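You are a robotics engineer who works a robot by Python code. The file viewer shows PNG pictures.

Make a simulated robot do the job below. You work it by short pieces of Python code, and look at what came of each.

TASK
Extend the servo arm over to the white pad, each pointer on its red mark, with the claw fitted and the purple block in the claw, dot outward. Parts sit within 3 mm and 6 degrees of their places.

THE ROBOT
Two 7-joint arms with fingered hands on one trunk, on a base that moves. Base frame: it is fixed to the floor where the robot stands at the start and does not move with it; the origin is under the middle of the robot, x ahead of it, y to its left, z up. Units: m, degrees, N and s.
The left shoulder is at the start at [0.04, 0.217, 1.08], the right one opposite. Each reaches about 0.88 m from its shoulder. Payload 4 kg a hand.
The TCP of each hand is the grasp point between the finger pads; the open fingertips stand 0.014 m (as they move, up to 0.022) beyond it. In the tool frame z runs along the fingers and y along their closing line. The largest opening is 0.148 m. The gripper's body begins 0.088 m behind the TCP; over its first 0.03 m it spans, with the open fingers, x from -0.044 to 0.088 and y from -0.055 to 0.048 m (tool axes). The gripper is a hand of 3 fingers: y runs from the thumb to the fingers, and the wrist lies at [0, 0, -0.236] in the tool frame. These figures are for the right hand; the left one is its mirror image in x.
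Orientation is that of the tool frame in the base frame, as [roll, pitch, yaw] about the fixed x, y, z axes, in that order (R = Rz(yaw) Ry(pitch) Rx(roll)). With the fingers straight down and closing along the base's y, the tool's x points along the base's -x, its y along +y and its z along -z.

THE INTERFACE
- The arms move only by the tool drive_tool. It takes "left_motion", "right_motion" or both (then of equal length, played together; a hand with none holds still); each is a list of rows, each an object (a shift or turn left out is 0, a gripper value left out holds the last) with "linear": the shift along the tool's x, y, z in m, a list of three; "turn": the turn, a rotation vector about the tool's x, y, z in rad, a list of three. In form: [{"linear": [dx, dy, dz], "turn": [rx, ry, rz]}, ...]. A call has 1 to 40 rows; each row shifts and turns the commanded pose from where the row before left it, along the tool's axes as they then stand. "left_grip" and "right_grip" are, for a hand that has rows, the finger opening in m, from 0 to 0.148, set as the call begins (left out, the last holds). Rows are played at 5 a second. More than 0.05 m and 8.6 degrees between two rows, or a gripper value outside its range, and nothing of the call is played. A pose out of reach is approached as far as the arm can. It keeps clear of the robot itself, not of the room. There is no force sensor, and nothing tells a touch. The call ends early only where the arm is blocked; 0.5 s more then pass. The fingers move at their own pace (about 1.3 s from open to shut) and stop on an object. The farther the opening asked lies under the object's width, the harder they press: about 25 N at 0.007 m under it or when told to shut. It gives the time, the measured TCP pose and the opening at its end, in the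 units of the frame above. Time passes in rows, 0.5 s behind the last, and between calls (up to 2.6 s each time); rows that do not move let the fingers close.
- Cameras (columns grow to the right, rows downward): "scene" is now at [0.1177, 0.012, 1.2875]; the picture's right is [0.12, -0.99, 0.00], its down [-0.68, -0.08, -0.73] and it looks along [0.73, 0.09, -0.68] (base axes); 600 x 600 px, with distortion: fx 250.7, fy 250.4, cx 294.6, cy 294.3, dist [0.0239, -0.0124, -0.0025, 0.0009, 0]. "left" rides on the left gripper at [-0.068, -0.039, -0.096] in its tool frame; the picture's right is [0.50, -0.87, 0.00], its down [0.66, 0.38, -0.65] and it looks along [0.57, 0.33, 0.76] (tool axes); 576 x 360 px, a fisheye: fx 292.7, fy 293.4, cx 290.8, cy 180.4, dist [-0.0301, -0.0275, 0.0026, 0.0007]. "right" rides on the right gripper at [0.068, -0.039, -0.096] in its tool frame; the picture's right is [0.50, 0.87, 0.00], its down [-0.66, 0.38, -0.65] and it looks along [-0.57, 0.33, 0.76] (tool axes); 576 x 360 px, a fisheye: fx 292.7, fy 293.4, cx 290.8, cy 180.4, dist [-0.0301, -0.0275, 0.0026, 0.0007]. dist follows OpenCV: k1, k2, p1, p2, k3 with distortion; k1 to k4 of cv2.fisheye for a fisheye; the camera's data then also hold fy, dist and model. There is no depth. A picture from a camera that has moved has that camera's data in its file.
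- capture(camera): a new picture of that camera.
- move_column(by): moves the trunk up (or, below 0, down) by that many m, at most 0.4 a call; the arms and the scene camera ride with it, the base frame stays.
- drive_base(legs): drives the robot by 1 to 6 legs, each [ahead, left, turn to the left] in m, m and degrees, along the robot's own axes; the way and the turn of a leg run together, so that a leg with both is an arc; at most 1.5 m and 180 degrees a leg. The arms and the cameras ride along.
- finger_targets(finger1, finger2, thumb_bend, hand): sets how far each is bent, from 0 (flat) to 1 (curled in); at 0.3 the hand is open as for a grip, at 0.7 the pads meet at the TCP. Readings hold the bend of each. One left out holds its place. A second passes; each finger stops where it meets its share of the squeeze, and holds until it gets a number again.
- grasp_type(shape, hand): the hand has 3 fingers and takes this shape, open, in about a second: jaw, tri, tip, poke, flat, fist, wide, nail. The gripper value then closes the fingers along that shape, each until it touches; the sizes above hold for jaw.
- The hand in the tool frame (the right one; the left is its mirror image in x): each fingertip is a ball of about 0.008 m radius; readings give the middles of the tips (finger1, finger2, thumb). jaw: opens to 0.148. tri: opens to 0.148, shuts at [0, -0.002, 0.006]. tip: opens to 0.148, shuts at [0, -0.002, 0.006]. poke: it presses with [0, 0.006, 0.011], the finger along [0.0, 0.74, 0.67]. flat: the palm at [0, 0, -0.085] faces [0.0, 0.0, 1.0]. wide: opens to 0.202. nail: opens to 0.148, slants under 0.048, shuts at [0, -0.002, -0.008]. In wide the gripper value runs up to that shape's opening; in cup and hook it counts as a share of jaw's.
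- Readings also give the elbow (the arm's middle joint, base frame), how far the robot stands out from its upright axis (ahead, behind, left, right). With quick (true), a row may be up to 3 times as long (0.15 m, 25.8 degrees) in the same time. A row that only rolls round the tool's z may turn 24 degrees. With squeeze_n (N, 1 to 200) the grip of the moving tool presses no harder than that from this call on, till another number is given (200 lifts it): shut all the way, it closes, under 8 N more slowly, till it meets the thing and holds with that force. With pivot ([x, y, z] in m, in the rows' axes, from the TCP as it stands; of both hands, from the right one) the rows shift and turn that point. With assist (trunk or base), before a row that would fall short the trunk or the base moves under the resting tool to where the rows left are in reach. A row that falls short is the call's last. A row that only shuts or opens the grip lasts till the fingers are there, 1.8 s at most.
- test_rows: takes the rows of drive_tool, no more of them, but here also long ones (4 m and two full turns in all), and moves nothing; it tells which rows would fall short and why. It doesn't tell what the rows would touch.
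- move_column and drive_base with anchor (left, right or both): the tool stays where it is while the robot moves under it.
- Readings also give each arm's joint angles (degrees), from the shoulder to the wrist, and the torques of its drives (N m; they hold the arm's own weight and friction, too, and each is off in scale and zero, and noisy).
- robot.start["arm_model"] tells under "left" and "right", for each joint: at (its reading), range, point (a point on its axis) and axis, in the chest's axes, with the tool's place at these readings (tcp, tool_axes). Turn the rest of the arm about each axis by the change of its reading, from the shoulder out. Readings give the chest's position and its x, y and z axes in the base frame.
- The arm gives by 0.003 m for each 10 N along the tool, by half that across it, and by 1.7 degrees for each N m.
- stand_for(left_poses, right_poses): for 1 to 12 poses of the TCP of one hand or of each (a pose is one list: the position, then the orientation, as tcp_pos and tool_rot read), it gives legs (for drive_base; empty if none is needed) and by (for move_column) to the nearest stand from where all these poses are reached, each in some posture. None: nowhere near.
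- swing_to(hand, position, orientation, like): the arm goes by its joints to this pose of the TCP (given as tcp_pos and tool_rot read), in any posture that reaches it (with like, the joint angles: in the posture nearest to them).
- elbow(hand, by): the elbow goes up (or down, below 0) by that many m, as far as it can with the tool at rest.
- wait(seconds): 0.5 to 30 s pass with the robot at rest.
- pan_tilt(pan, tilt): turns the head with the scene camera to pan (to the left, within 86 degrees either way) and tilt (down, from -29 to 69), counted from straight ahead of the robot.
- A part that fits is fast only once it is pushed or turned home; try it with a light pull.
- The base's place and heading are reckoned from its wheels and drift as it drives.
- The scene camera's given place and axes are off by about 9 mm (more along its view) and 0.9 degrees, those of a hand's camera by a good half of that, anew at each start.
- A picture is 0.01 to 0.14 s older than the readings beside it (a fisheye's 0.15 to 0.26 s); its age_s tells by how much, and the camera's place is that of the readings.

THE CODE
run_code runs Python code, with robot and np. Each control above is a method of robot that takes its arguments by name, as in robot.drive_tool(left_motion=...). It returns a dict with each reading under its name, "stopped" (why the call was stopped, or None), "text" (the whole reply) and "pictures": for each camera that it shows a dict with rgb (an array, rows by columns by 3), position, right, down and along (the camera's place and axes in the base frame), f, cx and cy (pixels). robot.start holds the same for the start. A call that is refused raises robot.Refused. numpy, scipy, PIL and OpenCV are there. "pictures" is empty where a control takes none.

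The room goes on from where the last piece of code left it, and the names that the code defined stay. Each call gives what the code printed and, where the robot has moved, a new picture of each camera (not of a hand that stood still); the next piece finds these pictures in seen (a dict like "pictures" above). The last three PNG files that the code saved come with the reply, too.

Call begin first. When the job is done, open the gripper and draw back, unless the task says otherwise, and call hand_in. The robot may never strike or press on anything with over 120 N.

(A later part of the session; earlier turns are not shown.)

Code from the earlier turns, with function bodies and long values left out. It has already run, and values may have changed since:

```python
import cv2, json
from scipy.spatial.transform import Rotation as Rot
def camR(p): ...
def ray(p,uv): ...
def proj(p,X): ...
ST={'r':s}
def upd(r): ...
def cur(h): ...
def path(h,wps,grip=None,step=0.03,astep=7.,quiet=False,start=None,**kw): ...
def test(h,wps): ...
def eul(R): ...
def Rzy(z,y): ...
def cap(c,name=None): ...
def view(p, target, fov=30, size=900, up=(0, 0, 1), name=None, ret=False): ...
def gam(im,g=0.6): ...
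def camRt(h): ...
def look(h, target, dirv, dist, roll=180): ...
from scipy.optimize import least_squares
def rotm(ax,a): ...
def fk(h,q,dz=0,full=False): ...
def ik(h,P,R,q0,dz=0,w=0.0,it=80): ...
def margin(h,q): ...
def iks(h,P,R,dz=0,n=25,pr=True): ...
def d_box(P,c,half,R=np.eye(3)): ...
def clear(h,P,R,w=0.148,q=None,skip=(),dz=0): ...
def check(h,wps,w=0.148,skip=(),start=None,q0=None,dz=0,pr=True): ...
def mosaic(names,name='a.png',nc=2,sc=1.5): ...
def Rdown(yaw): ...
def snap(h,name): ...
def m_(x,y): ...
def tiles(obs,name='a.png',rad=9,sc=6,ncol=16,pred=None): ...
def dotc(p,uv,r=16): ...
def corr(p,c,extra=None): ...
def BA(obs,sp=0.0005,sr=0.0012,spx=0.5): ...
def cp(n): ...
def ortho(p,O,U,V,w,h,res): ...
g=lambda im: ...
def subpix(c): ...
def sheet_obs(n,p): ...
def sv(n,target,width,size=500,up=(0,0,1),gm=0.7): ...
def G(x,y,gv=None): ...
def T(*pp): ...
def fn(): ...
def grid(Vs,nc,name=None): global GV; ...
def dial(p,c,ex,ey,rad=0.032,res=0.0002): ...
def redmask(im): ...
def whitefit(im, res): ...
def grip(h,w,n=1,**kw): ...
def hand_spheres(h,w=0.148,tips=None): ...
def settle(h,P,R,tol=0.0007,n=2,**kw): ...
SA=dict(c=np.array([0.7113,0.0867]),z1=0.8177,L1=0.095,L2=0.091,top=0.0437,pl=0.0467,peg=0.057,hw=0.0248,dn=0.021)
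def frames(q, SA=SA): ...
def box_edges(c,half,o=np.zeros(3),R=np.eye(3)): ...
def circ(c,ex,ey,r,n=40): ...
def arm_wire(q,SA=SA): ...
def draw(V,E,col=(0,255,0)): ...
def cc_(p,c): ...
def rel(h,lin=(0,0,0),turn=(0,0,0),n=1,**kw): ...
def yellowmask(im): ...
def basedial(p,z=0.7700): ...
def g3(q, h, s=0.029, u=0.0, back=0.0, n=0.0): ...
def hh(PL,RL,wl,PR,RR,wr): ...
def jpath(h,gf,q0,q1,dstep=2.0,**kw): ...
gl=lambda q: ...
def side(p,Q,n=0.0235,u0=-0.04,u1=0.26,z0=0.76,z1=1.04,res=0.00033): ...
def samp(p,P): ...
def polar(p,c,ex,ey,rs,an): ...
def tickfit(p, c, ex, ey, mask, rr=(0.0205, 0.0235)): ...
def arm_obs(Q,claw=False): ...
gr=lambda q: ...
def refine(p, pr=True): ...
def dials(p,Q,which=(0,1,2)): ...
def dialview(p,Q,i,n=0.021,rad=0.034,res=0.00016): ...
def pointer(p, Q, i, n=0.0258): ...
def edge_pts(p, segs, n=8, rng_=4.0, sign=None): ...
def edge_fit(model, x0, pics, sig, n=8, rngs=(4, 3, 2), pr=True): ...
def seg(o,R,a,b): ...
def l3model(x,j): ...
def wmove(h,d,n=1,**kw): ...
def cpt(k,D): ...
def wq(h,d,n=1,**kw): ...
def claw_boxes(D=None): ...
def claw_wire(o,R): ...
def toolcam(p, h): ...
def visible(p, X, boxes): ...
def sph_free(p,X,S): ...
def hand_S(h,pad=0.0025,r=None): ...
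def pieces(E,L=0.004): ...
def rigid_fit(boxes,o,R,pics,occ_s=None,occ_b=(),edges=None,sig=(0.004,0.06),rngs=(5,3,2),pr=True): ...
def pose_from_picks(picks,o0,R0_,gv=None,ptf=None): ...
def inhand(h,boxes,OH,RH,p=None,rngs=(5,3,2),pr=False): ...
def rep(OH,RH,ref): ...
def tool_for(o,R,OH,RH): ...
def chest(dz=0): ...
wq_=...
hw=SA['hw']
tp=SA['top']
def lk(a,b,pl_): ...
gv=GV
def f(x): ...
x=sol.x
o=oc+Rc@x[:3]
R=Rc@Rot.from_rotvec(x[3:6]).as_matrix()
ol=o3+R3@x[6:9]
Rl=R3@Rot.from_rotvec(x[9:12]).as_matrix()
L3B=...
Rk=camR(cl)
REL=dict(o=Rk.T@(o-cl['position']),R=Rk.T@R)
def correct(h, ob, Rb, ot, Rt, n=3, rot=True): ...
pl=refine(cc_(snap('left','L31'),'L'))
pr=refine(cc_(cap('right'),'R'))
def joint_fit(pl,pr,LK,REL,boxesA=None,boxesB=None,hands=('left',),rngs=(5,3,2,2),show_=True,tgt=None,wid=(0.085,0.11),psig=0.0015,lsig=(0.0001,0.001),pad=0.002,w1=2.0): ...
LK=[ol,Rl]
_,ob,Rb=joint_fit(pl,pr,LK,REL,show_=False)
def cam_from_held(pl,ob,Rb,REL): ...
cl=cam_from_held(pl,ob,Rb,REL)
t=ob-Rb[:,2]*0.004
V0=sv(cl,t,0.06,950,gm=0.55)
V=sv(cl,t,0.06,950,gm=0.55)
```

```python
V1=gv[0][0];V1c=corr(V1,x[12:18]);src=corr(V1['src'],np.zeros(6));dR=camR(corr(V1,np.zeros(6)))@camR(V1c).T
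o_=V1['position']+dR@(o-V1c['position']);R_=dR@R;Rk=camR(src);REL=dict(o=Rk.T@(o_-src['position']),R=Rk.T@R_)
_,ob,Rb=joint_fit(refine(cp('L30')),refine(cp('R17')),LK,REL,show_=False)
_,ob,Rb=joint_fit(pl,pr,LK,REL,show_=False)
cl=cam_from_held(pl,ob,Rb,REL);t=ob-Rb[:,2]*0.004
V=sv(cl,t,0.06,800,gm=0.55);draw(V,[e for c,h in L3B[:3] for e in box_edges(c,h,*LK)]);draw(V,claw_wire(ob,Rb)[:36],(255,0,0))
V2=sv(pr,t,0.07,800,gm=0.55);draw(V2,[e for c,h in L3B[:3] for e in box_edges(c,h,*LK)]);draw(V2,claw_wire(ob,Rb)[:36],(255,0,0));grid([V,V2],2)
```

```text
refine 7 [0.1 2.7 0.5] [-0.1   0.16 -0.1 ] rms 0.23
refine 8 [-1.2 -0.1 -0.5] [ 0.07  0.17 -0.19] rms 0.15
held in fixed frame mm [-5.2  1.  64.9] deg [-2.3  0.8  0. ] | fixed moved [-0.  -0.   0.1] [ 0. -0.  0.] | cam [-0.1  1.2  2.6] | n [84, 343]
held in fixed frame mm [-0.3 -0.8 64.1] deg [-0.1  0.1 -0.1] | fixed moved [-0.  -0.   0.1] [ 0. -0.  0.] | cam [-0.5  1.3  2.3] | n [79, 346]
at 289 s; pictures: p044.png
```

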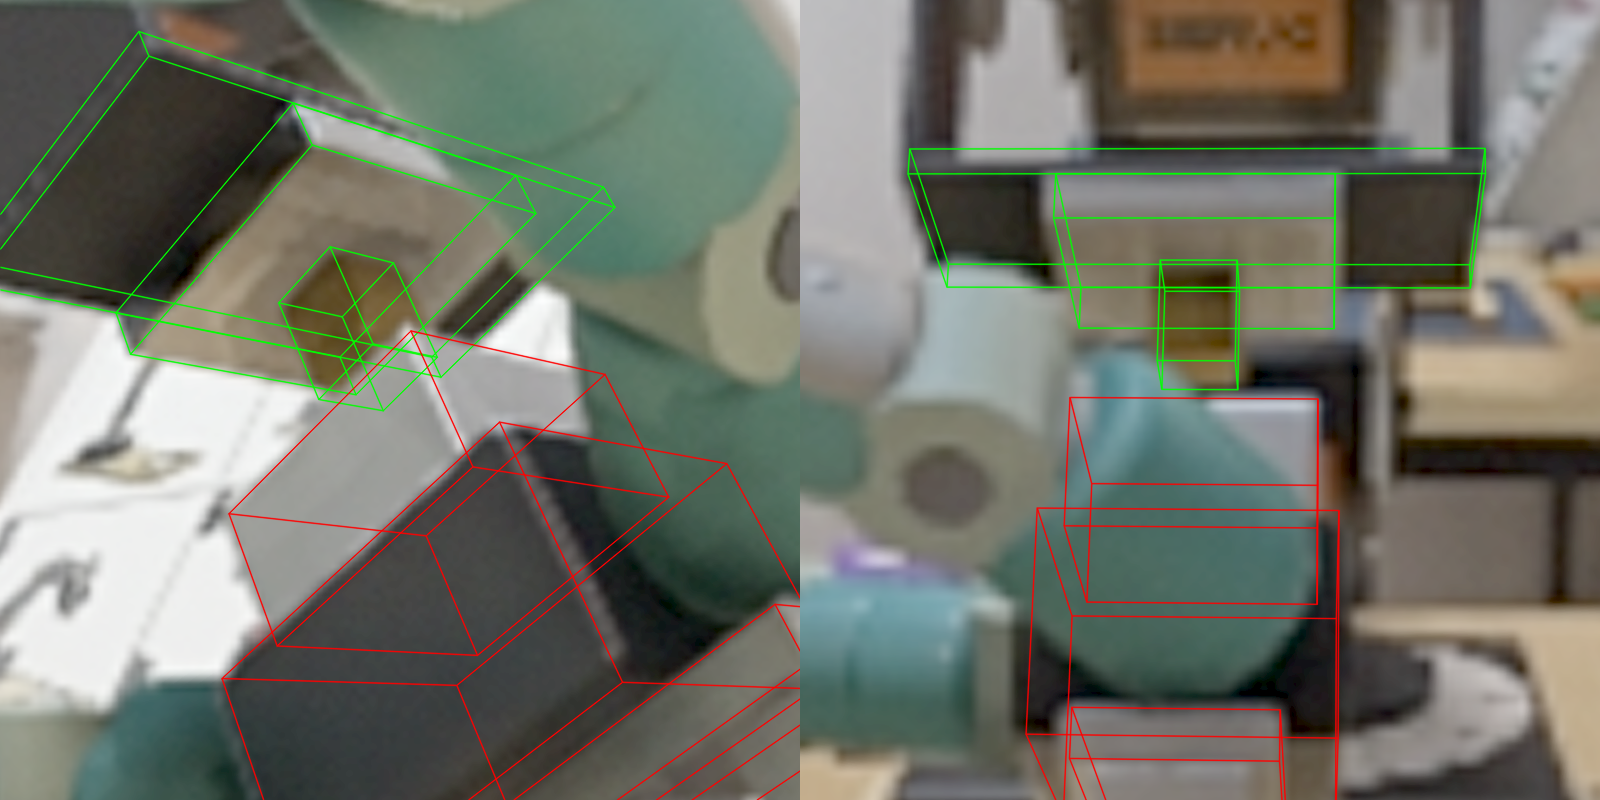

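```python
def meas(show_=False,lsig=(0.0001,0.001),wait=0.5,**kw):
    global pl,pr,ob,Rb,LKm
    if wait:upd(robot.wait(seconds=wait))
    pl=refine(cc_(cap('left'),'L'),False);pr=refine(cc_(cap('right'),'R'),False)
    LKm,ob,Rb=joint_fit(pl,pr,LK,REL,show_=show_,lsig=lsig,**kw);return LKm[1].T@(ob-LKm[0])
def lmove(d,n=2,h='left'): return wq(h,LK[1]@np.array(d)*1e-3,n=n)
r=lmove([0.3,0.8,-4.5],3);d=meas()
r=lmove([-d[0]*700,-d[1]*700,0],1);d=meas(True)
```

```text
held in fixed frame mm [ 0.8  0.2 60.4] deg [-0.2  0.2 -0.1] | fixed moved [-0. -0.  0.] [ 0. -0. -0.] | cam [-0.2  0.2  2.8] | n [75, 327]
held in fixed frame mm [-0.1 -0.  60.1] deg [-0.1  0.1 -0.2] | fixed moved [-0. -0.  0.] [ 0. -0. -0.] | cam [-0.2  1.3  2. ] | n [74, 338]
at 291 s; pictures: scene, left, p045.png
```

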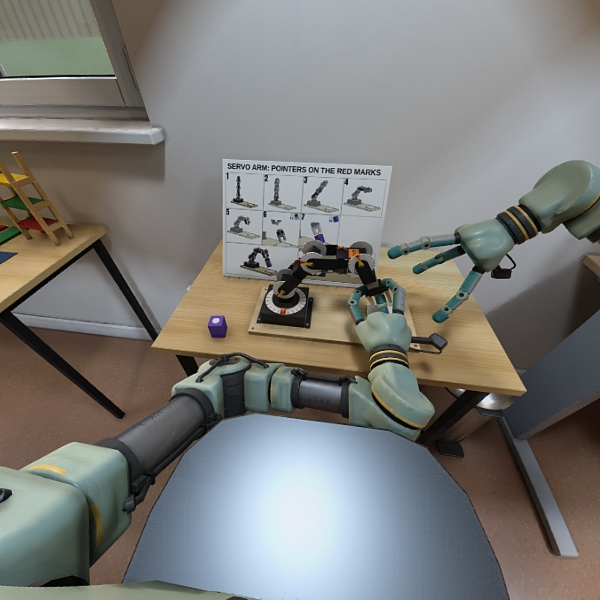

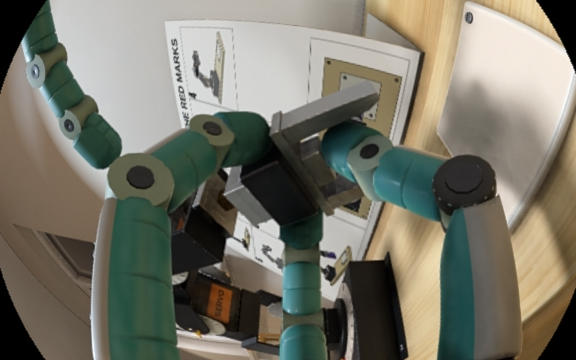

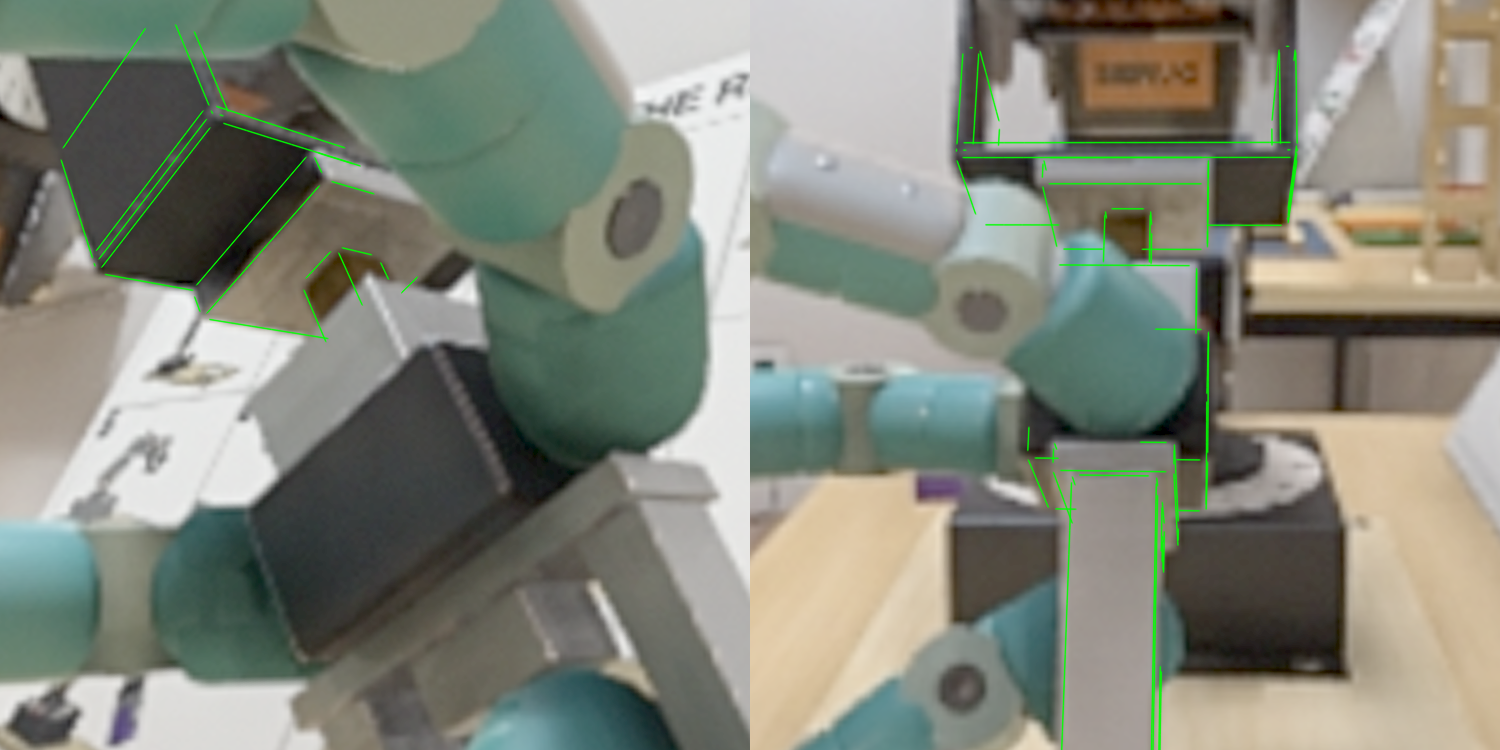

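```python
def track(p0,p1,X,h=12,m=14):
    uv=proj(p0,X)[0];x,y=int(round(uv[0])),int(round(uv[1]));a=cv2.cvtColor(p0['rgb'],cv2.COLOR_RGB2GRAY).astype(np.float32);b=cv2.cvtColor(p1['rgb'],cv2.COLOR_RGB2GRAY).astype(np.float32)
    c=cv2.matchTemplate(b[y-h-m:y+h+m+1,x-h-m:x+h+m+1],a[y-h:y+h+1,x-h:x+h+1],cv2.TM_CCOEFF_NORMED);r=subpix(c)
    if r is None:return None
    o,d=ray(p1,(uv[0]+r[0]-m,uv[1]+r[1]-m));Y=o+d*((X-o)@d);return ((Y-X)*1e3).round(1),round(float(r[2]),2)
pr0=pr;Xt=LK[0]+LK[1]@np.array([-0.021,0,0.0])
for i in range(3):
    r=lmove([0,0,-2],2);d=meas(rngs=(3,2,2));print('  wrist moved',track(pr0,pr,Xt),r['left_fingertips'][2],r['left_tcp_pos'])
d=meas(True,wait=0,rngs=(3,2,2))
```

```text
held in fixed frame mm [-0.  -0.  57.2] deg [-0.2  0.1 -0.1] | fixed moved [-0.1 -0.   0. ] [ 0. -0. -0.] | cam [-0.3  0.3  2.5] | n [73, 327]
  wrist moved (array([ 0. ,  0. , -0.1]), 0.99) [-0.0001, -0.0166, 0.0056] [0.7027, -0.1071, 0.8195]
held in fixed frame mm [ 0.4 -1.  56.5] deg [-0.2  0.2 -0.1] | fixed moved [-0.1 -0.   0. ] [ 0. -0.  0.] | cam [-0.4  0.8  1.9] | n [71, 319]
  wrist moved (array([-0. ,  0. , -0.3]), 0.96) [-0.0001, -0.0166, 0.0056] [0.7028, -0.1073, 0.8202]
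held in fixed frame mm [ 0.4 -0.7 54.5] deg [-0.3  0.3 -0. ] | fixed moved [-0. -0.  0.] [ 0. -0. -0.] | cam [-0.9  1.1  1.9] | n [72, 305]
  wrist moved (array([-0.1,  0.1, -1. ]), 0.91) [-0.0001, -0.0166, 0.0056] [0.7034, -0.1064, 0.8216]
held in fixed frame mm [ 0.3 -0.6 54.5] deg [-0.3  0.3 -0. ] | fixed moved [-0. -0.  0.] [ 0. -0. -0.] | cam [-0.9  1.1  1.9] | n [71, 308]
at 295 s; pictures: scene, left, p046.png
```

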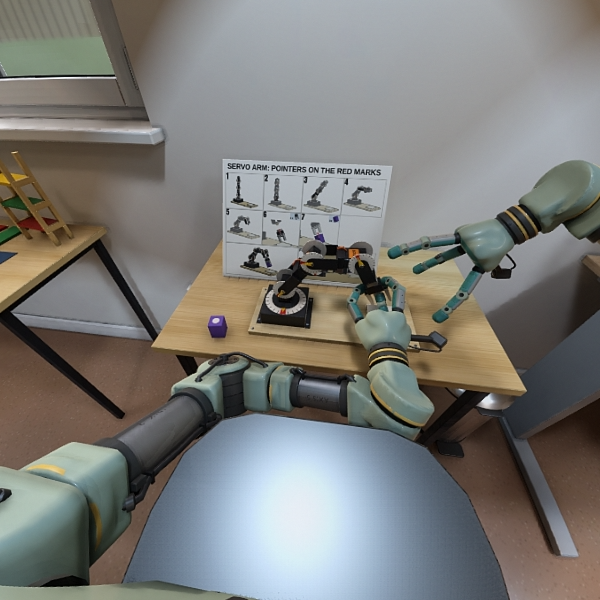

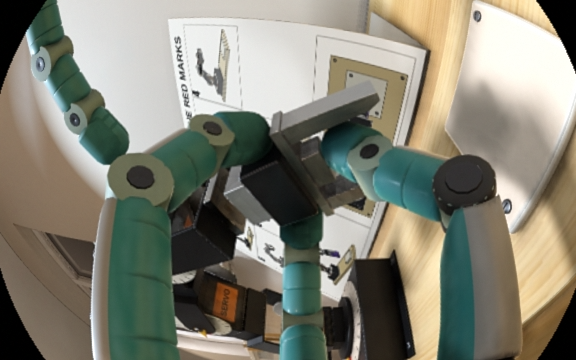

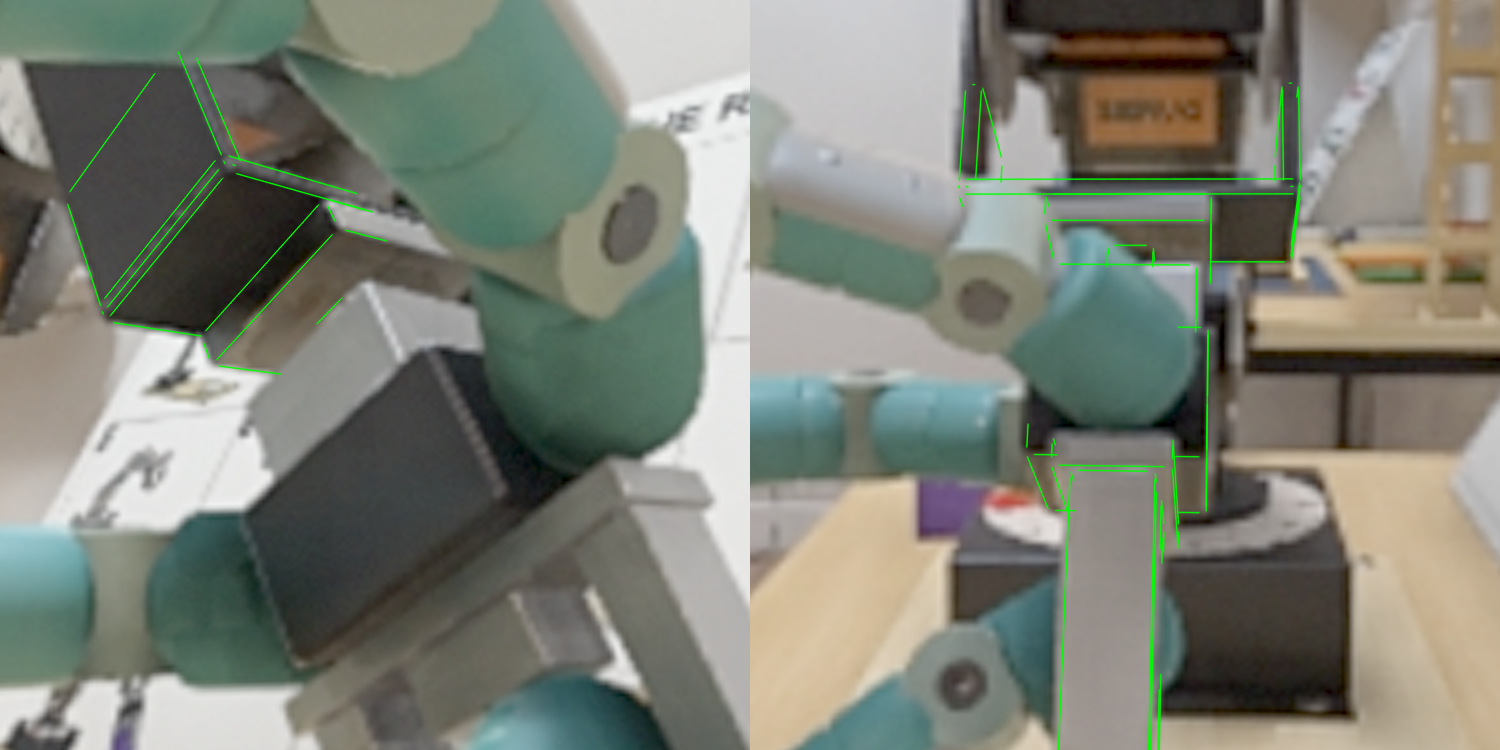

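```python
Xt=LK[0]+LK[1]@np.array([-0.022,-0.012,0.042])
for i in range(3):
    r=lmove([0,0.2,-2],2);d=meas(rngs=(3,2,2),lsig=(0.0006,0.003));print('  wrist moved',track(pr0,pr,Xt,h=7),r['left_fingertips'],r['left_tcp_pos'],r['left_joint torques'])
d=meas(True,wait=0,rngs=(3,2,2),lsig=(0.0006,0.003))
```

```text
held in fixed frame mm [ 0.3 -0.4 52.6] deg [-0.1  0.6 -0.1] | fixed moved [ 0.2 -0.2  0.6] [ 0.1 -0.1 -0. ] | cam [-0.1  0.2  2.3] | n [68, 310]
  wrist moved (array([-0. , -0. , -0.1]), 0.97) [[-0.019, 0.0108, 0.0055], [0.0222, 0.0126, 0.0057], [-0.0001, -0.0166, 0.0056]] [0.7021, -0.1066, 0.8226] [15.59, -6.04, 5.49, 3.52, -1.12, -0.41, 0.26]
held in fixed frame mm [-0.4 -0.  49.4] deg [-0.2  0.3  0.1] | fixed moved [ 0.3 -0.2  0.8] [ 0.1  0.  -0.1] | cam [-0.1  0.3  2.5] | n [68, 293]
  wrist moved (array([-0.1,  0. , -0.1]), 0.96) [[-0.019, 0.0108, 0.0055], [0.0222, 0.0126, 0.0057], [-0.0001, -0.0166, 0.0056]] [0.7032, -0.1051, 0.8254] [15.25, -5.69, 5.54, 3.13, -1.08, -0.39, 0.28]
held in fixed frame mm [ 0.  -0.2 48.3] deg [-0.4  0.4  0. ] | fixed moved [ 0.5 -0.2  1. ] [ 0.2 -0.1 -0. ] | cam [0.2 0.3 1.7] | n [66, 287]
  wrist moved (array([-0.4,  0. , -0.4]), 0.94) [[-0.019, 0.0108, 0.0055], [0.0226, 0.0129, 0.0059], [-0.0001, -0.0166, 0.0056]] [0.7027, -0.1038, 0.826] [15.91, -4.87, 5.97, 3.91, -1.64, -0.76, 0.32]
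held in fixed frame mm [ 0.  -0.2 48.3] deg [-0.4  0.4  0. ] | fixed moved [ 0.5 -0.1  1. ] [ 0.2 -0.1 -0. ] | cam [0.2 0.3 1.7] | n [66, 289]
at 299 s; pictures: scene, left, p047.png
```

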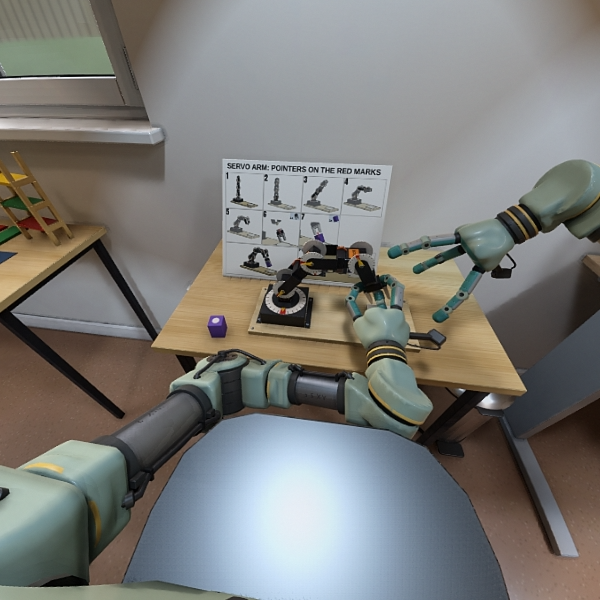

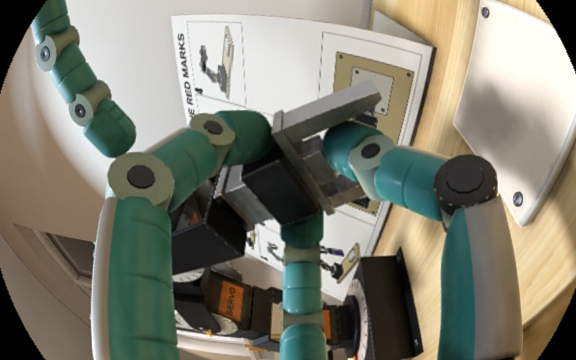

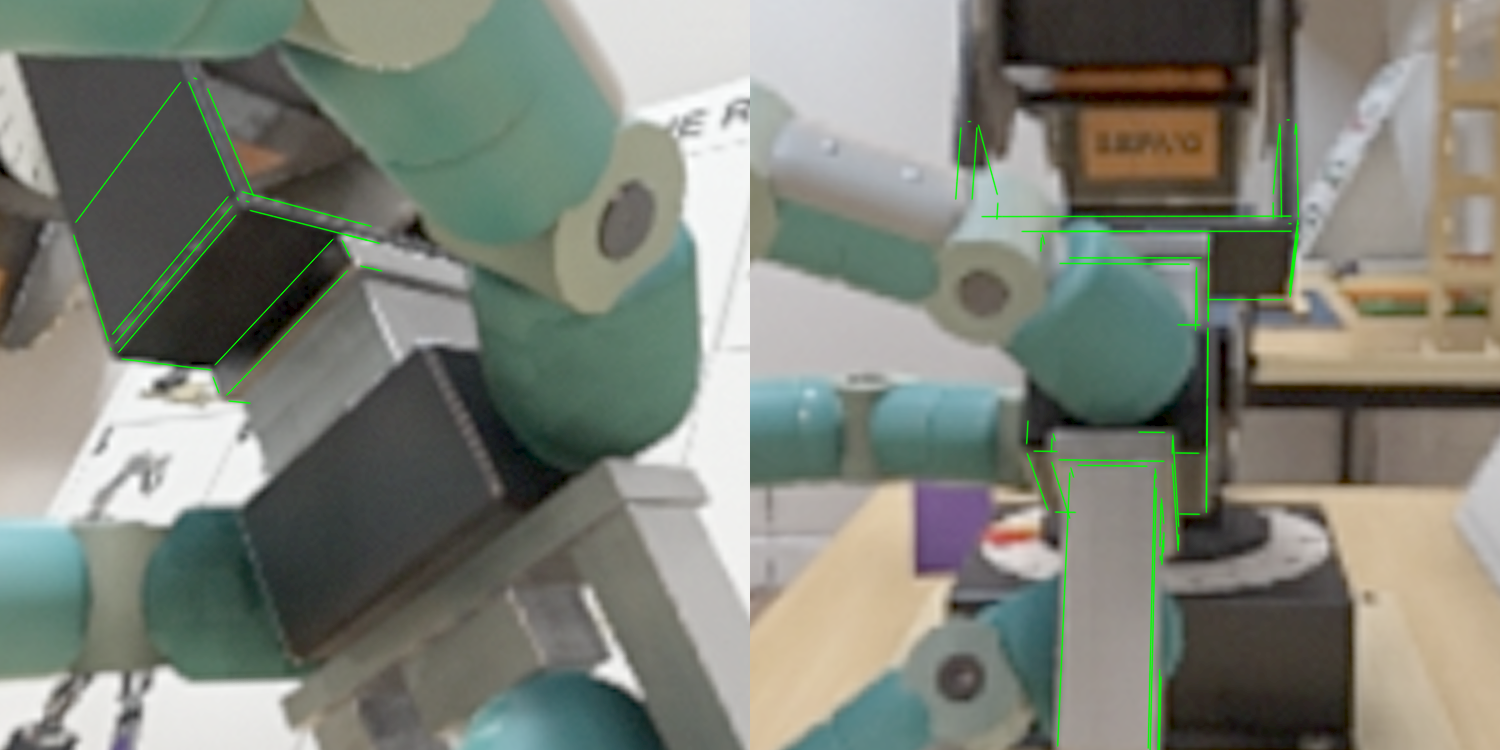

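```python
Xh=LK[0]+LK[1]@np.array([0,0,0.0])+np.array([0,-0.012,0.0])
def st(tag):
    d=meas(rngs=(3,2,2),lsig=(0.002,0.005));print('  ',tag,'wrist moved',track(pr0,pr,Xt,h=7),track(pr0,pr,Xh,h=12),ST['r']['left_fingertips'],ST['r']['left_tcp_pos'],ST['r']['left_joint torques'])
ims=[]
r=lmove([0,0,-2.2],2);st('push');ims.append(sv(pl,LK[0]+LK[1][:,2]*0.05,0.06,600,gm=0.55))
r=lmove([0,0,2.5],2);st('back');ims.append(sv(pl,LK[0]+LK[1][:,2]*0.05,0.06,600,gm=0.55))
r=lmove([0,0,2.5],2);st('pull');ims.append(sv(pl,LK[0]+LK[1][:,2]*0.05,0.06,600,gm=0.55))
grid(ims,3)
```

```text
held in fixed frame mm [-0.1 -0.1 47.3] deg [-0.7  0.5  0.1] | fixed moved [ 0.7 -2.5  1.6] [ 0.4 -0.2 -0. ] | cam [ 0.1 -1.5  0.3] | n [62, 273]
   push wrist moved (array([-0.5,  0. , -0.1]), 0.95) (array([ 1.2, -0. ,  0.5]), 0.71) [[-0.0201, 0.01, 0.0063], [0.0219, 0.012, 0.0053], [0.0002, -0.0186, 0.0051]] [0.7027, -0.1036, 0.8269] [17.4, -4.84, 6.57, 3.66, -2.2, -1.2, 0.32]
held in fixed frame mm [ 0.  -0.3 48.3] deg [-0.7  0.3 -0.1] | fixed moved [ 0.7 -1.8  1. ] [ 0.5 -0.2  0. ] | cam [-0.3 -1.2  1. ] | n [62, 292]
   back wrist moved (array([-0.6,  0. , -0.1]), 0.95) (array([0., 0., 0.]), 0.95) [[-0.0202, 0.0111, 0.0058], [0.0218, 0.0115, 0.0058], [0.0009, -0.017, 0.0049]] [0.7016, -0.1041, 0.827] [15.56, -6.0, 5.29, 3.18, -1.16, -0.28, 0.31]
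held in fixed frame mm [-0.1 -0.2 49. ] deg [-0.5  0.2 -0. ] | fixed moved [ 0.7 -0.5  1.3] [ 0.4 -0.  -0. ] | cam [-0.5 -0.1  1.9] | n [70, 296]
   pull wrist moved (array([-0.6,  0. , -0.7]), 0.94) (array([ 2.4,  0.1, -0.8]), 0.74) [[-0.0202, 0.0111, 0.0058], [0.0222, 0.0131, 0.0059], [-0.0004, -0.0157, 0.0046]] [0.7021, -0.1042, 0.8252] [13.98, -5.26, 4.65, 3.27, -0.61, 0.09, 0.34]
at 303 s; pictures: scene, p048.png
```

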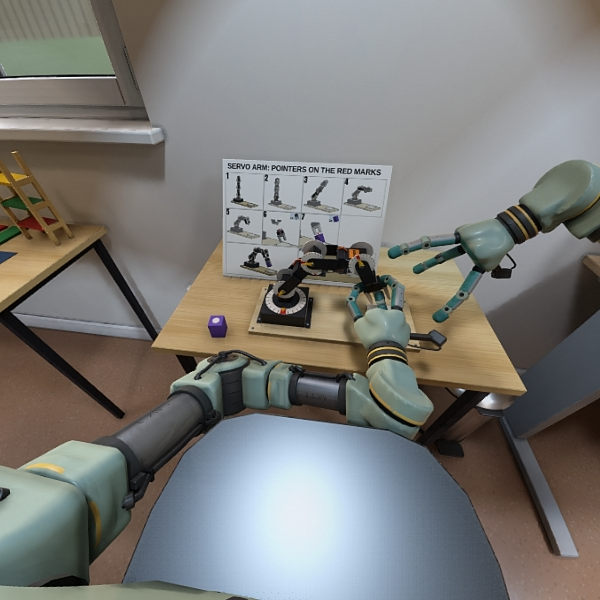

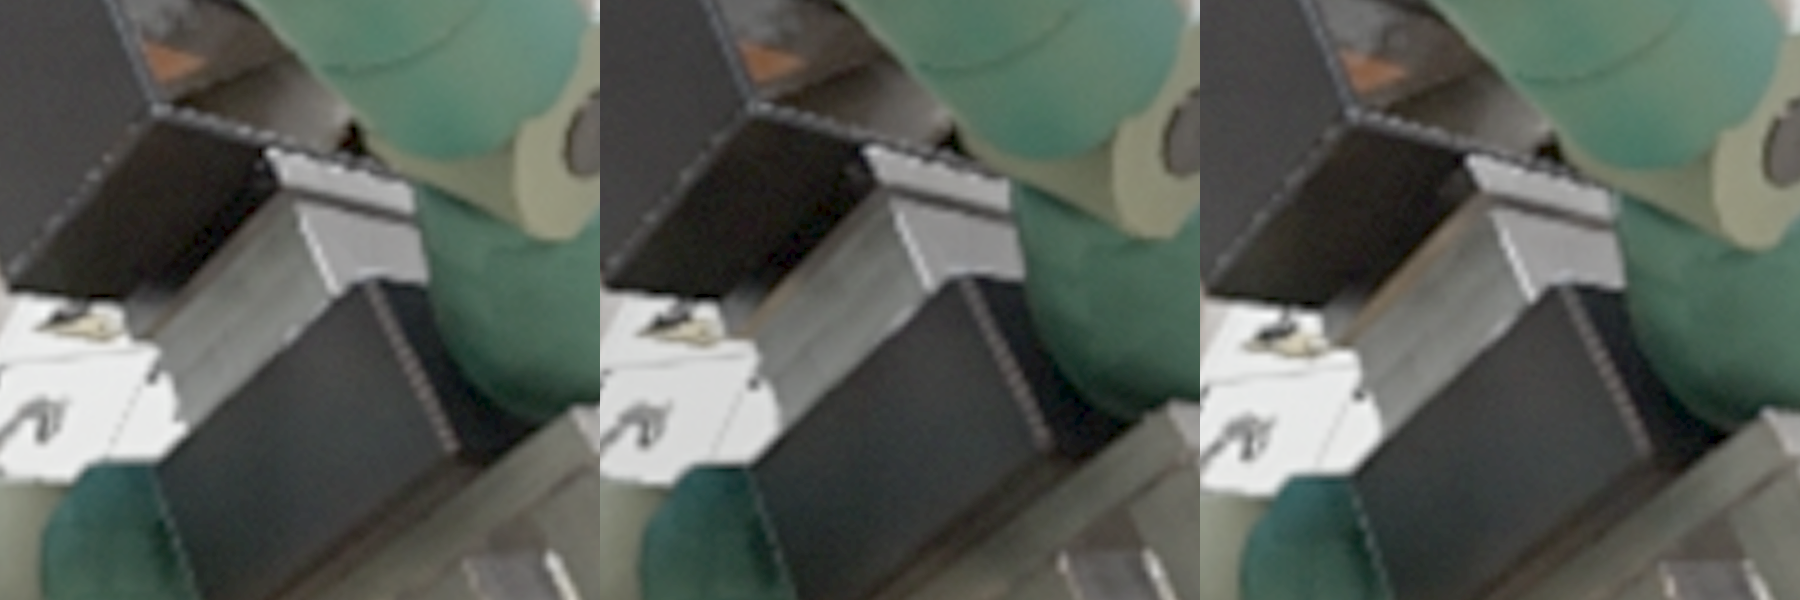

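```python
ims=[]
r=lmove([0,0,2.0],2);st('pull2');ims.append(sv(pl,LK[0]+LK[1][:,2]*0.05,0.07,600,gm=0.55))
r=lmove([0,0,-3.5],2);st('neutral')
r=grip('left',0.043,n=6);upd(robot.wait(seconds=1.5));pl=refine(cc_(cap('left'),'L'),False);ims.append(sv(pl,LK[0]+LK[1][:,2]*0.05,0.07,600,gm=0.55))
pr=refine(cc_(cap('right'),'R'),False);ims.append(sv(pr,LK[0]+LK[1][:,2]*0.06,0.13,600,gm=0.55))
grid(ims,3)
```

```text
held in fixed frame mm [ 0.2 -0.6 49.8] deg [-0.2  0.1  0.1] | fixed moved [ 0.7 -1.5  2. ] [ 0.1 -0.1 -0.1] | cam [-1.2 -0.9  1. ] | n [58, 277]
   pull2 wrist moved (array([-0.7, -0. , -1.6]), 0.86) (array([ 8.4,  0.1, -1.6]), 0.69) [[-0.0188, 0.0125, 0.0055], [0.0214, 0.0143, 0.006], [-0.0004, -0.0157, 0.0046]] [0.703, -0.1035, 0.823] [13.97, -6.54, 4.28, 3.02, -0.36, 0.4, 0.34]
held in fixed frame mm [-0.4 -0.5 50.2] deg [-0.1  0.1  0.1] | fixed moved [ 0.7 -0.4  1.8] [ 0.1  0.1 -0.1] | cam [ 0.2 -0.3  1.1] | n [40, 290]
   neutral wrist moved (array([-0.7,  0. , -0.8]), 0.9) (array([ 1.5,  0.2, -1.5]), 0.7) [[-0.0195, 0.0107, 0.0058], [0.0234, 0.012, 0.0056], [0.001, -0.0168, 0.0052]] [0.7018, -0.104, 0.8248] [17.05, -5.88, 6.15, 4.02, -1.89, -0.81, 0.33]
left w 0.0443 [0.58, 0.58, 0.58] [[-0.0263, 0.0155, 0.0059], [0.0251, 0.0157, 0.0063], [-0.0002, -0.0302, 0.0063]]
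at 310 s; pictures: scene, left, p049.png
```

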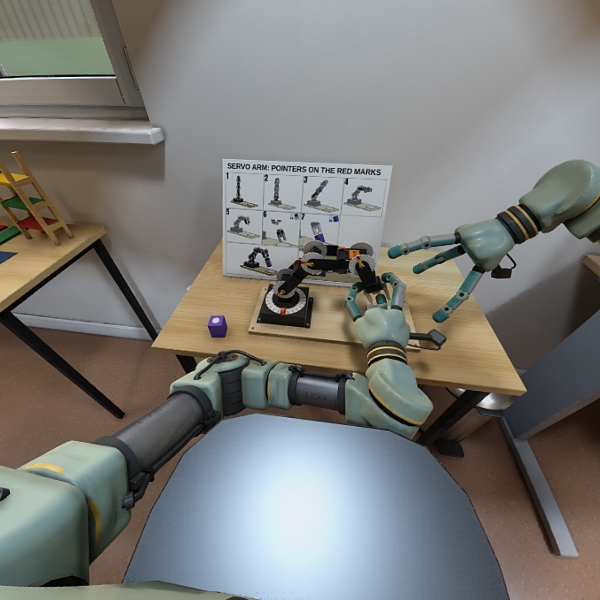

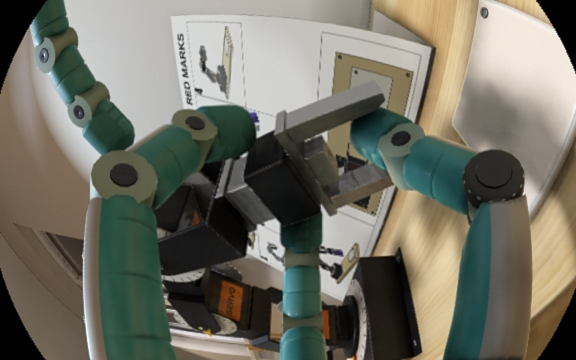

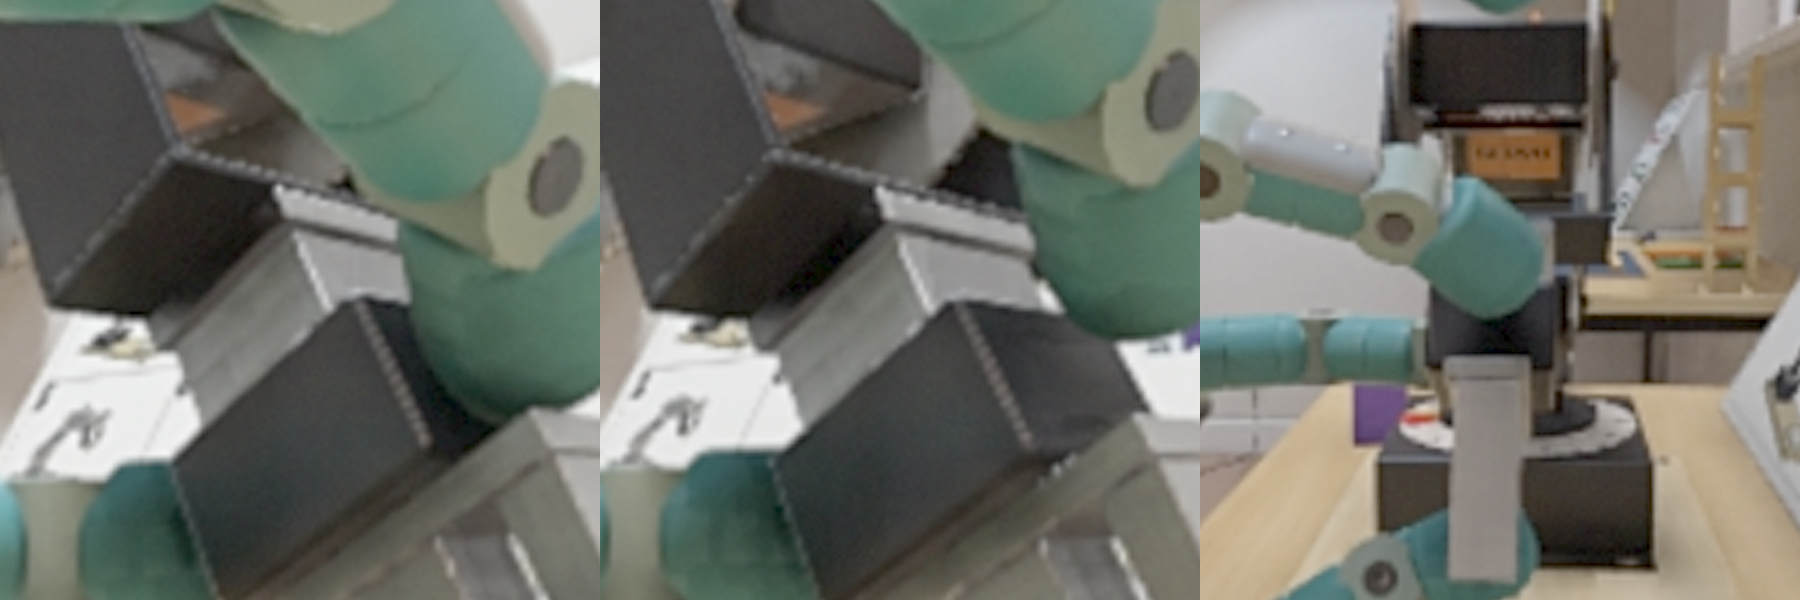

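```python
r=grip('left',0.048,n=3)
r=rel('left',lin=(0,0,-0.052),n=8)
pl=refine(cc_(snap('left','L32'),'L'));pr=refine(cc_(cap('right','R18'),'R'))
Q=[-180.8,37.7,50.0,62.6];arm_obs(Q,claw=True)
back=[wq_[3],wq_[2],wq_[1],wq_[0],([0.66,0.27,0.90],Rdown(110))]
check('left',back,w=0.048);test('left',back)
o3,R3=frames(Q)[3]
grid([draw(draw(sv(p,o3+R3[:,2]*0.07,0.14,700),arm_wire(Q)[-38:]),claw_wire(o3+R3[:,2]*SA['pl'],R3),(255,0,0)) for p in (pl,pr)],2)
```

```text
left w 0.0482 [0.57, 0.57, 0.57] [[-0.0284, 0.016, 0.0059], [0.0264, 0.0161, 0.0067], [-0.0004, -0.0317, 0.0057]]
left [0.6505, -0.1037, 0.8263] [89.4, 31.3, 89.4] w 0.0482 J [45.4, -5.1, -83.8, 114.3, 1.7, -133.8, 145.4] el [0.4711, 0.1546, 0.7295]
refine 10 [-0.4  1.8 -0.2] [-0.07  0.02 -0.09] rms 0.18
refine 8 [-1.2 -0.1 -0.5] [ 0.07  0.16 -0.19] rms 0.16
0 [ 0.637 -0.09   0.83 ] clear ('l3', 0.013) ikerr 0.0000 q [ 36.  16. -63. 133.   6. -75.  92.] m 11
1 [0.632 0.04  0.85 ] clear ('l1', 0.014) ikerr 0.0000 q [ 41.  50. -54. 137.  32. -36.  75.] m 7
2 [0.64 0.16 0.87] clear ('l1', 0.013) ikerr 0.0000 q [  99.   74. -117.  128.   51.    8.   57.] m 16
3 [0.66 0.22 0.88] clear ('block', 0.048) ikerr 0.0000 q [ 82.  69. -69. 113. -89.  68.  14.] m 31
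4 [0.66 0.27 0.9 ] clear ('block', 0.085) ikerr 0.0000 q [ 119.   46. -105.   96. -108.  116.   29.] m 42
every row is in reach
left fingertips at the last pose, as now bent (base frame): [[0.636, 0.292, 0.892], [0.655, 0.24, 0.892], [0.69, 0.282, 0.892]]
at 313 s; pictures: scene, left, p050.png
```

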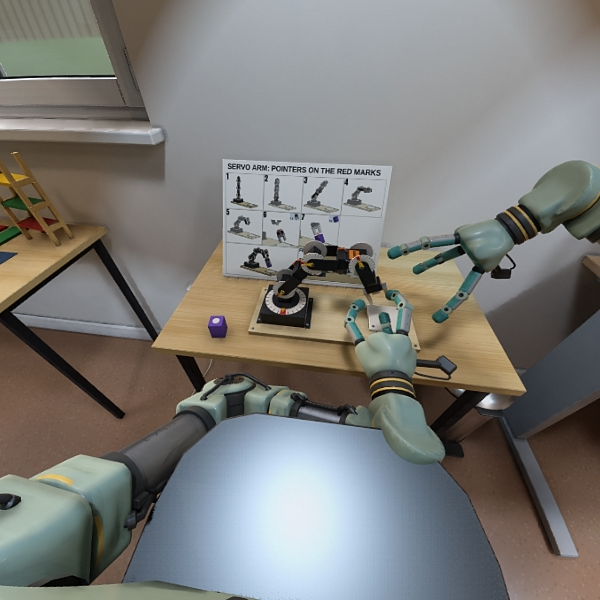

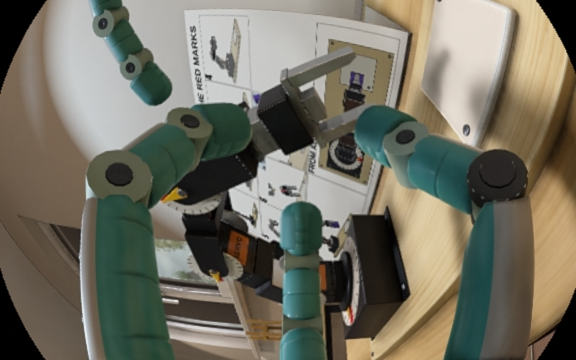

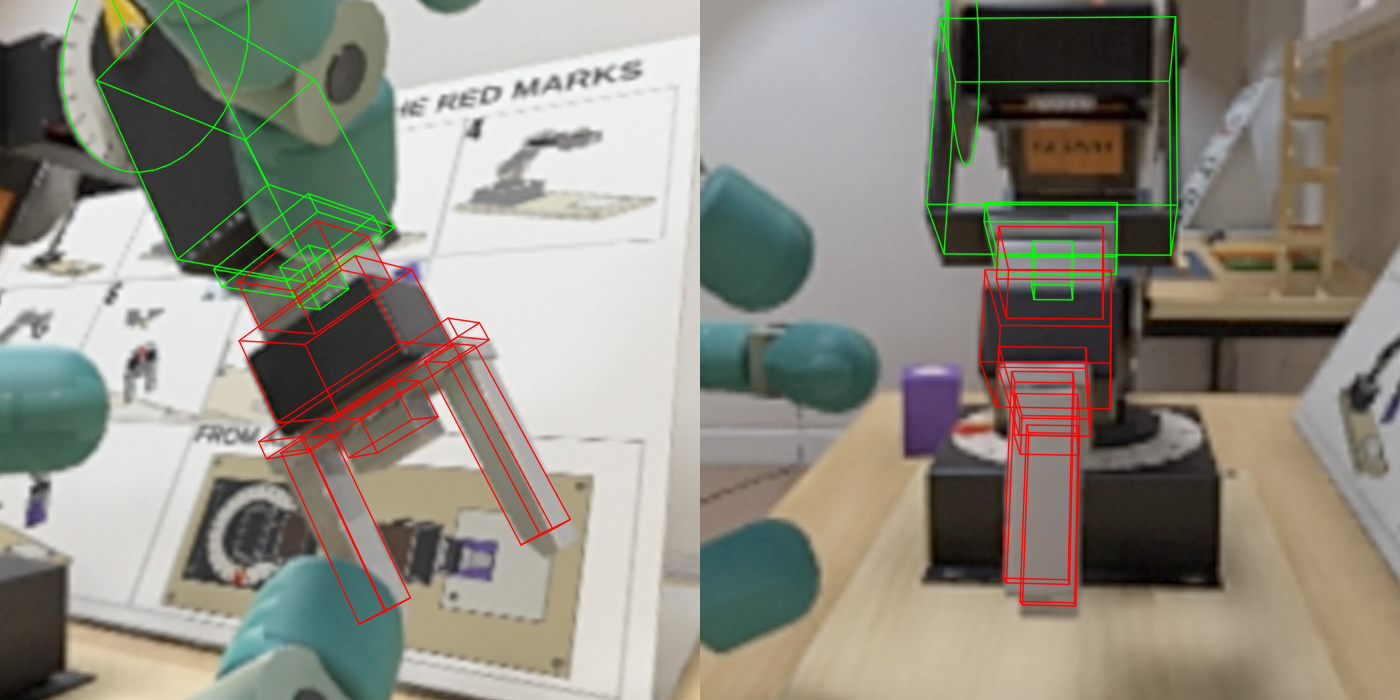

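```python
S=np.vstack([hand_S('left',0.002),hand_S('right',0.002)])
oc,Rc,Wc=rigid_fit(claw_boxes(),o3+R3[:,2]*0.0505,R3,[pl,pr],S,[(c,h,o3,R3) for c,h in L3B],sig=(0.003,0.03),rngs=(4,3,2,2))
olk,Rlk,Wl=rigid_fit(L3B,o3+R3[:,2]*0.0015,R3,[pl,pr],S,[(c,h,oc,Rc) for c,h in claw_boxes()],sig=(0.002,0.01),rngs=(4,3,2,2))
print('claw in link',(Rlk.T@(oc-olk)*1e3).round(1),np.degrees(Rot.from_matrix(Rlk.T@Rc).as_rotvec()).round(1),'link vs model',(R3.T@(olk-o3)*1e3).round(1),np.degrees(Rot.from_matrix(R3.T@Rc).as_rotvec()).round(1))
Vs=[sv(p,oc,0.06,600,gm=0.55) for p in (pl,pr)]
r=path('left',back,step=0.02,astep=6)
grid(Vs,2)
```

```text
edge fit [ 0.     -0.      0.     -0.0001 -0.0002 -0.0001] n [192, 205] med px 0.55
edge fit [ 0.     -0.      0.     -0.0007 -0.0008  0.0017] n [43, 138] med px 0.50
claw in link [ 0.6 -0.2 48.3] [ 0.7 -0.5 -2.6] link vs model [-0.5 -0.2  2.9] [-0.  -0.7 -0.8]
left [0.662, 0.2687, 0.8994] [180.0, -0.2, -69.7] w 0.0482 J [113.5, 46.9, -95.1, 96.5, -115.9, 123.8, 27.5] el [0.4593, 0.4596, 1.0791]
at 326 s; pictures: scene, left, p051.png
```

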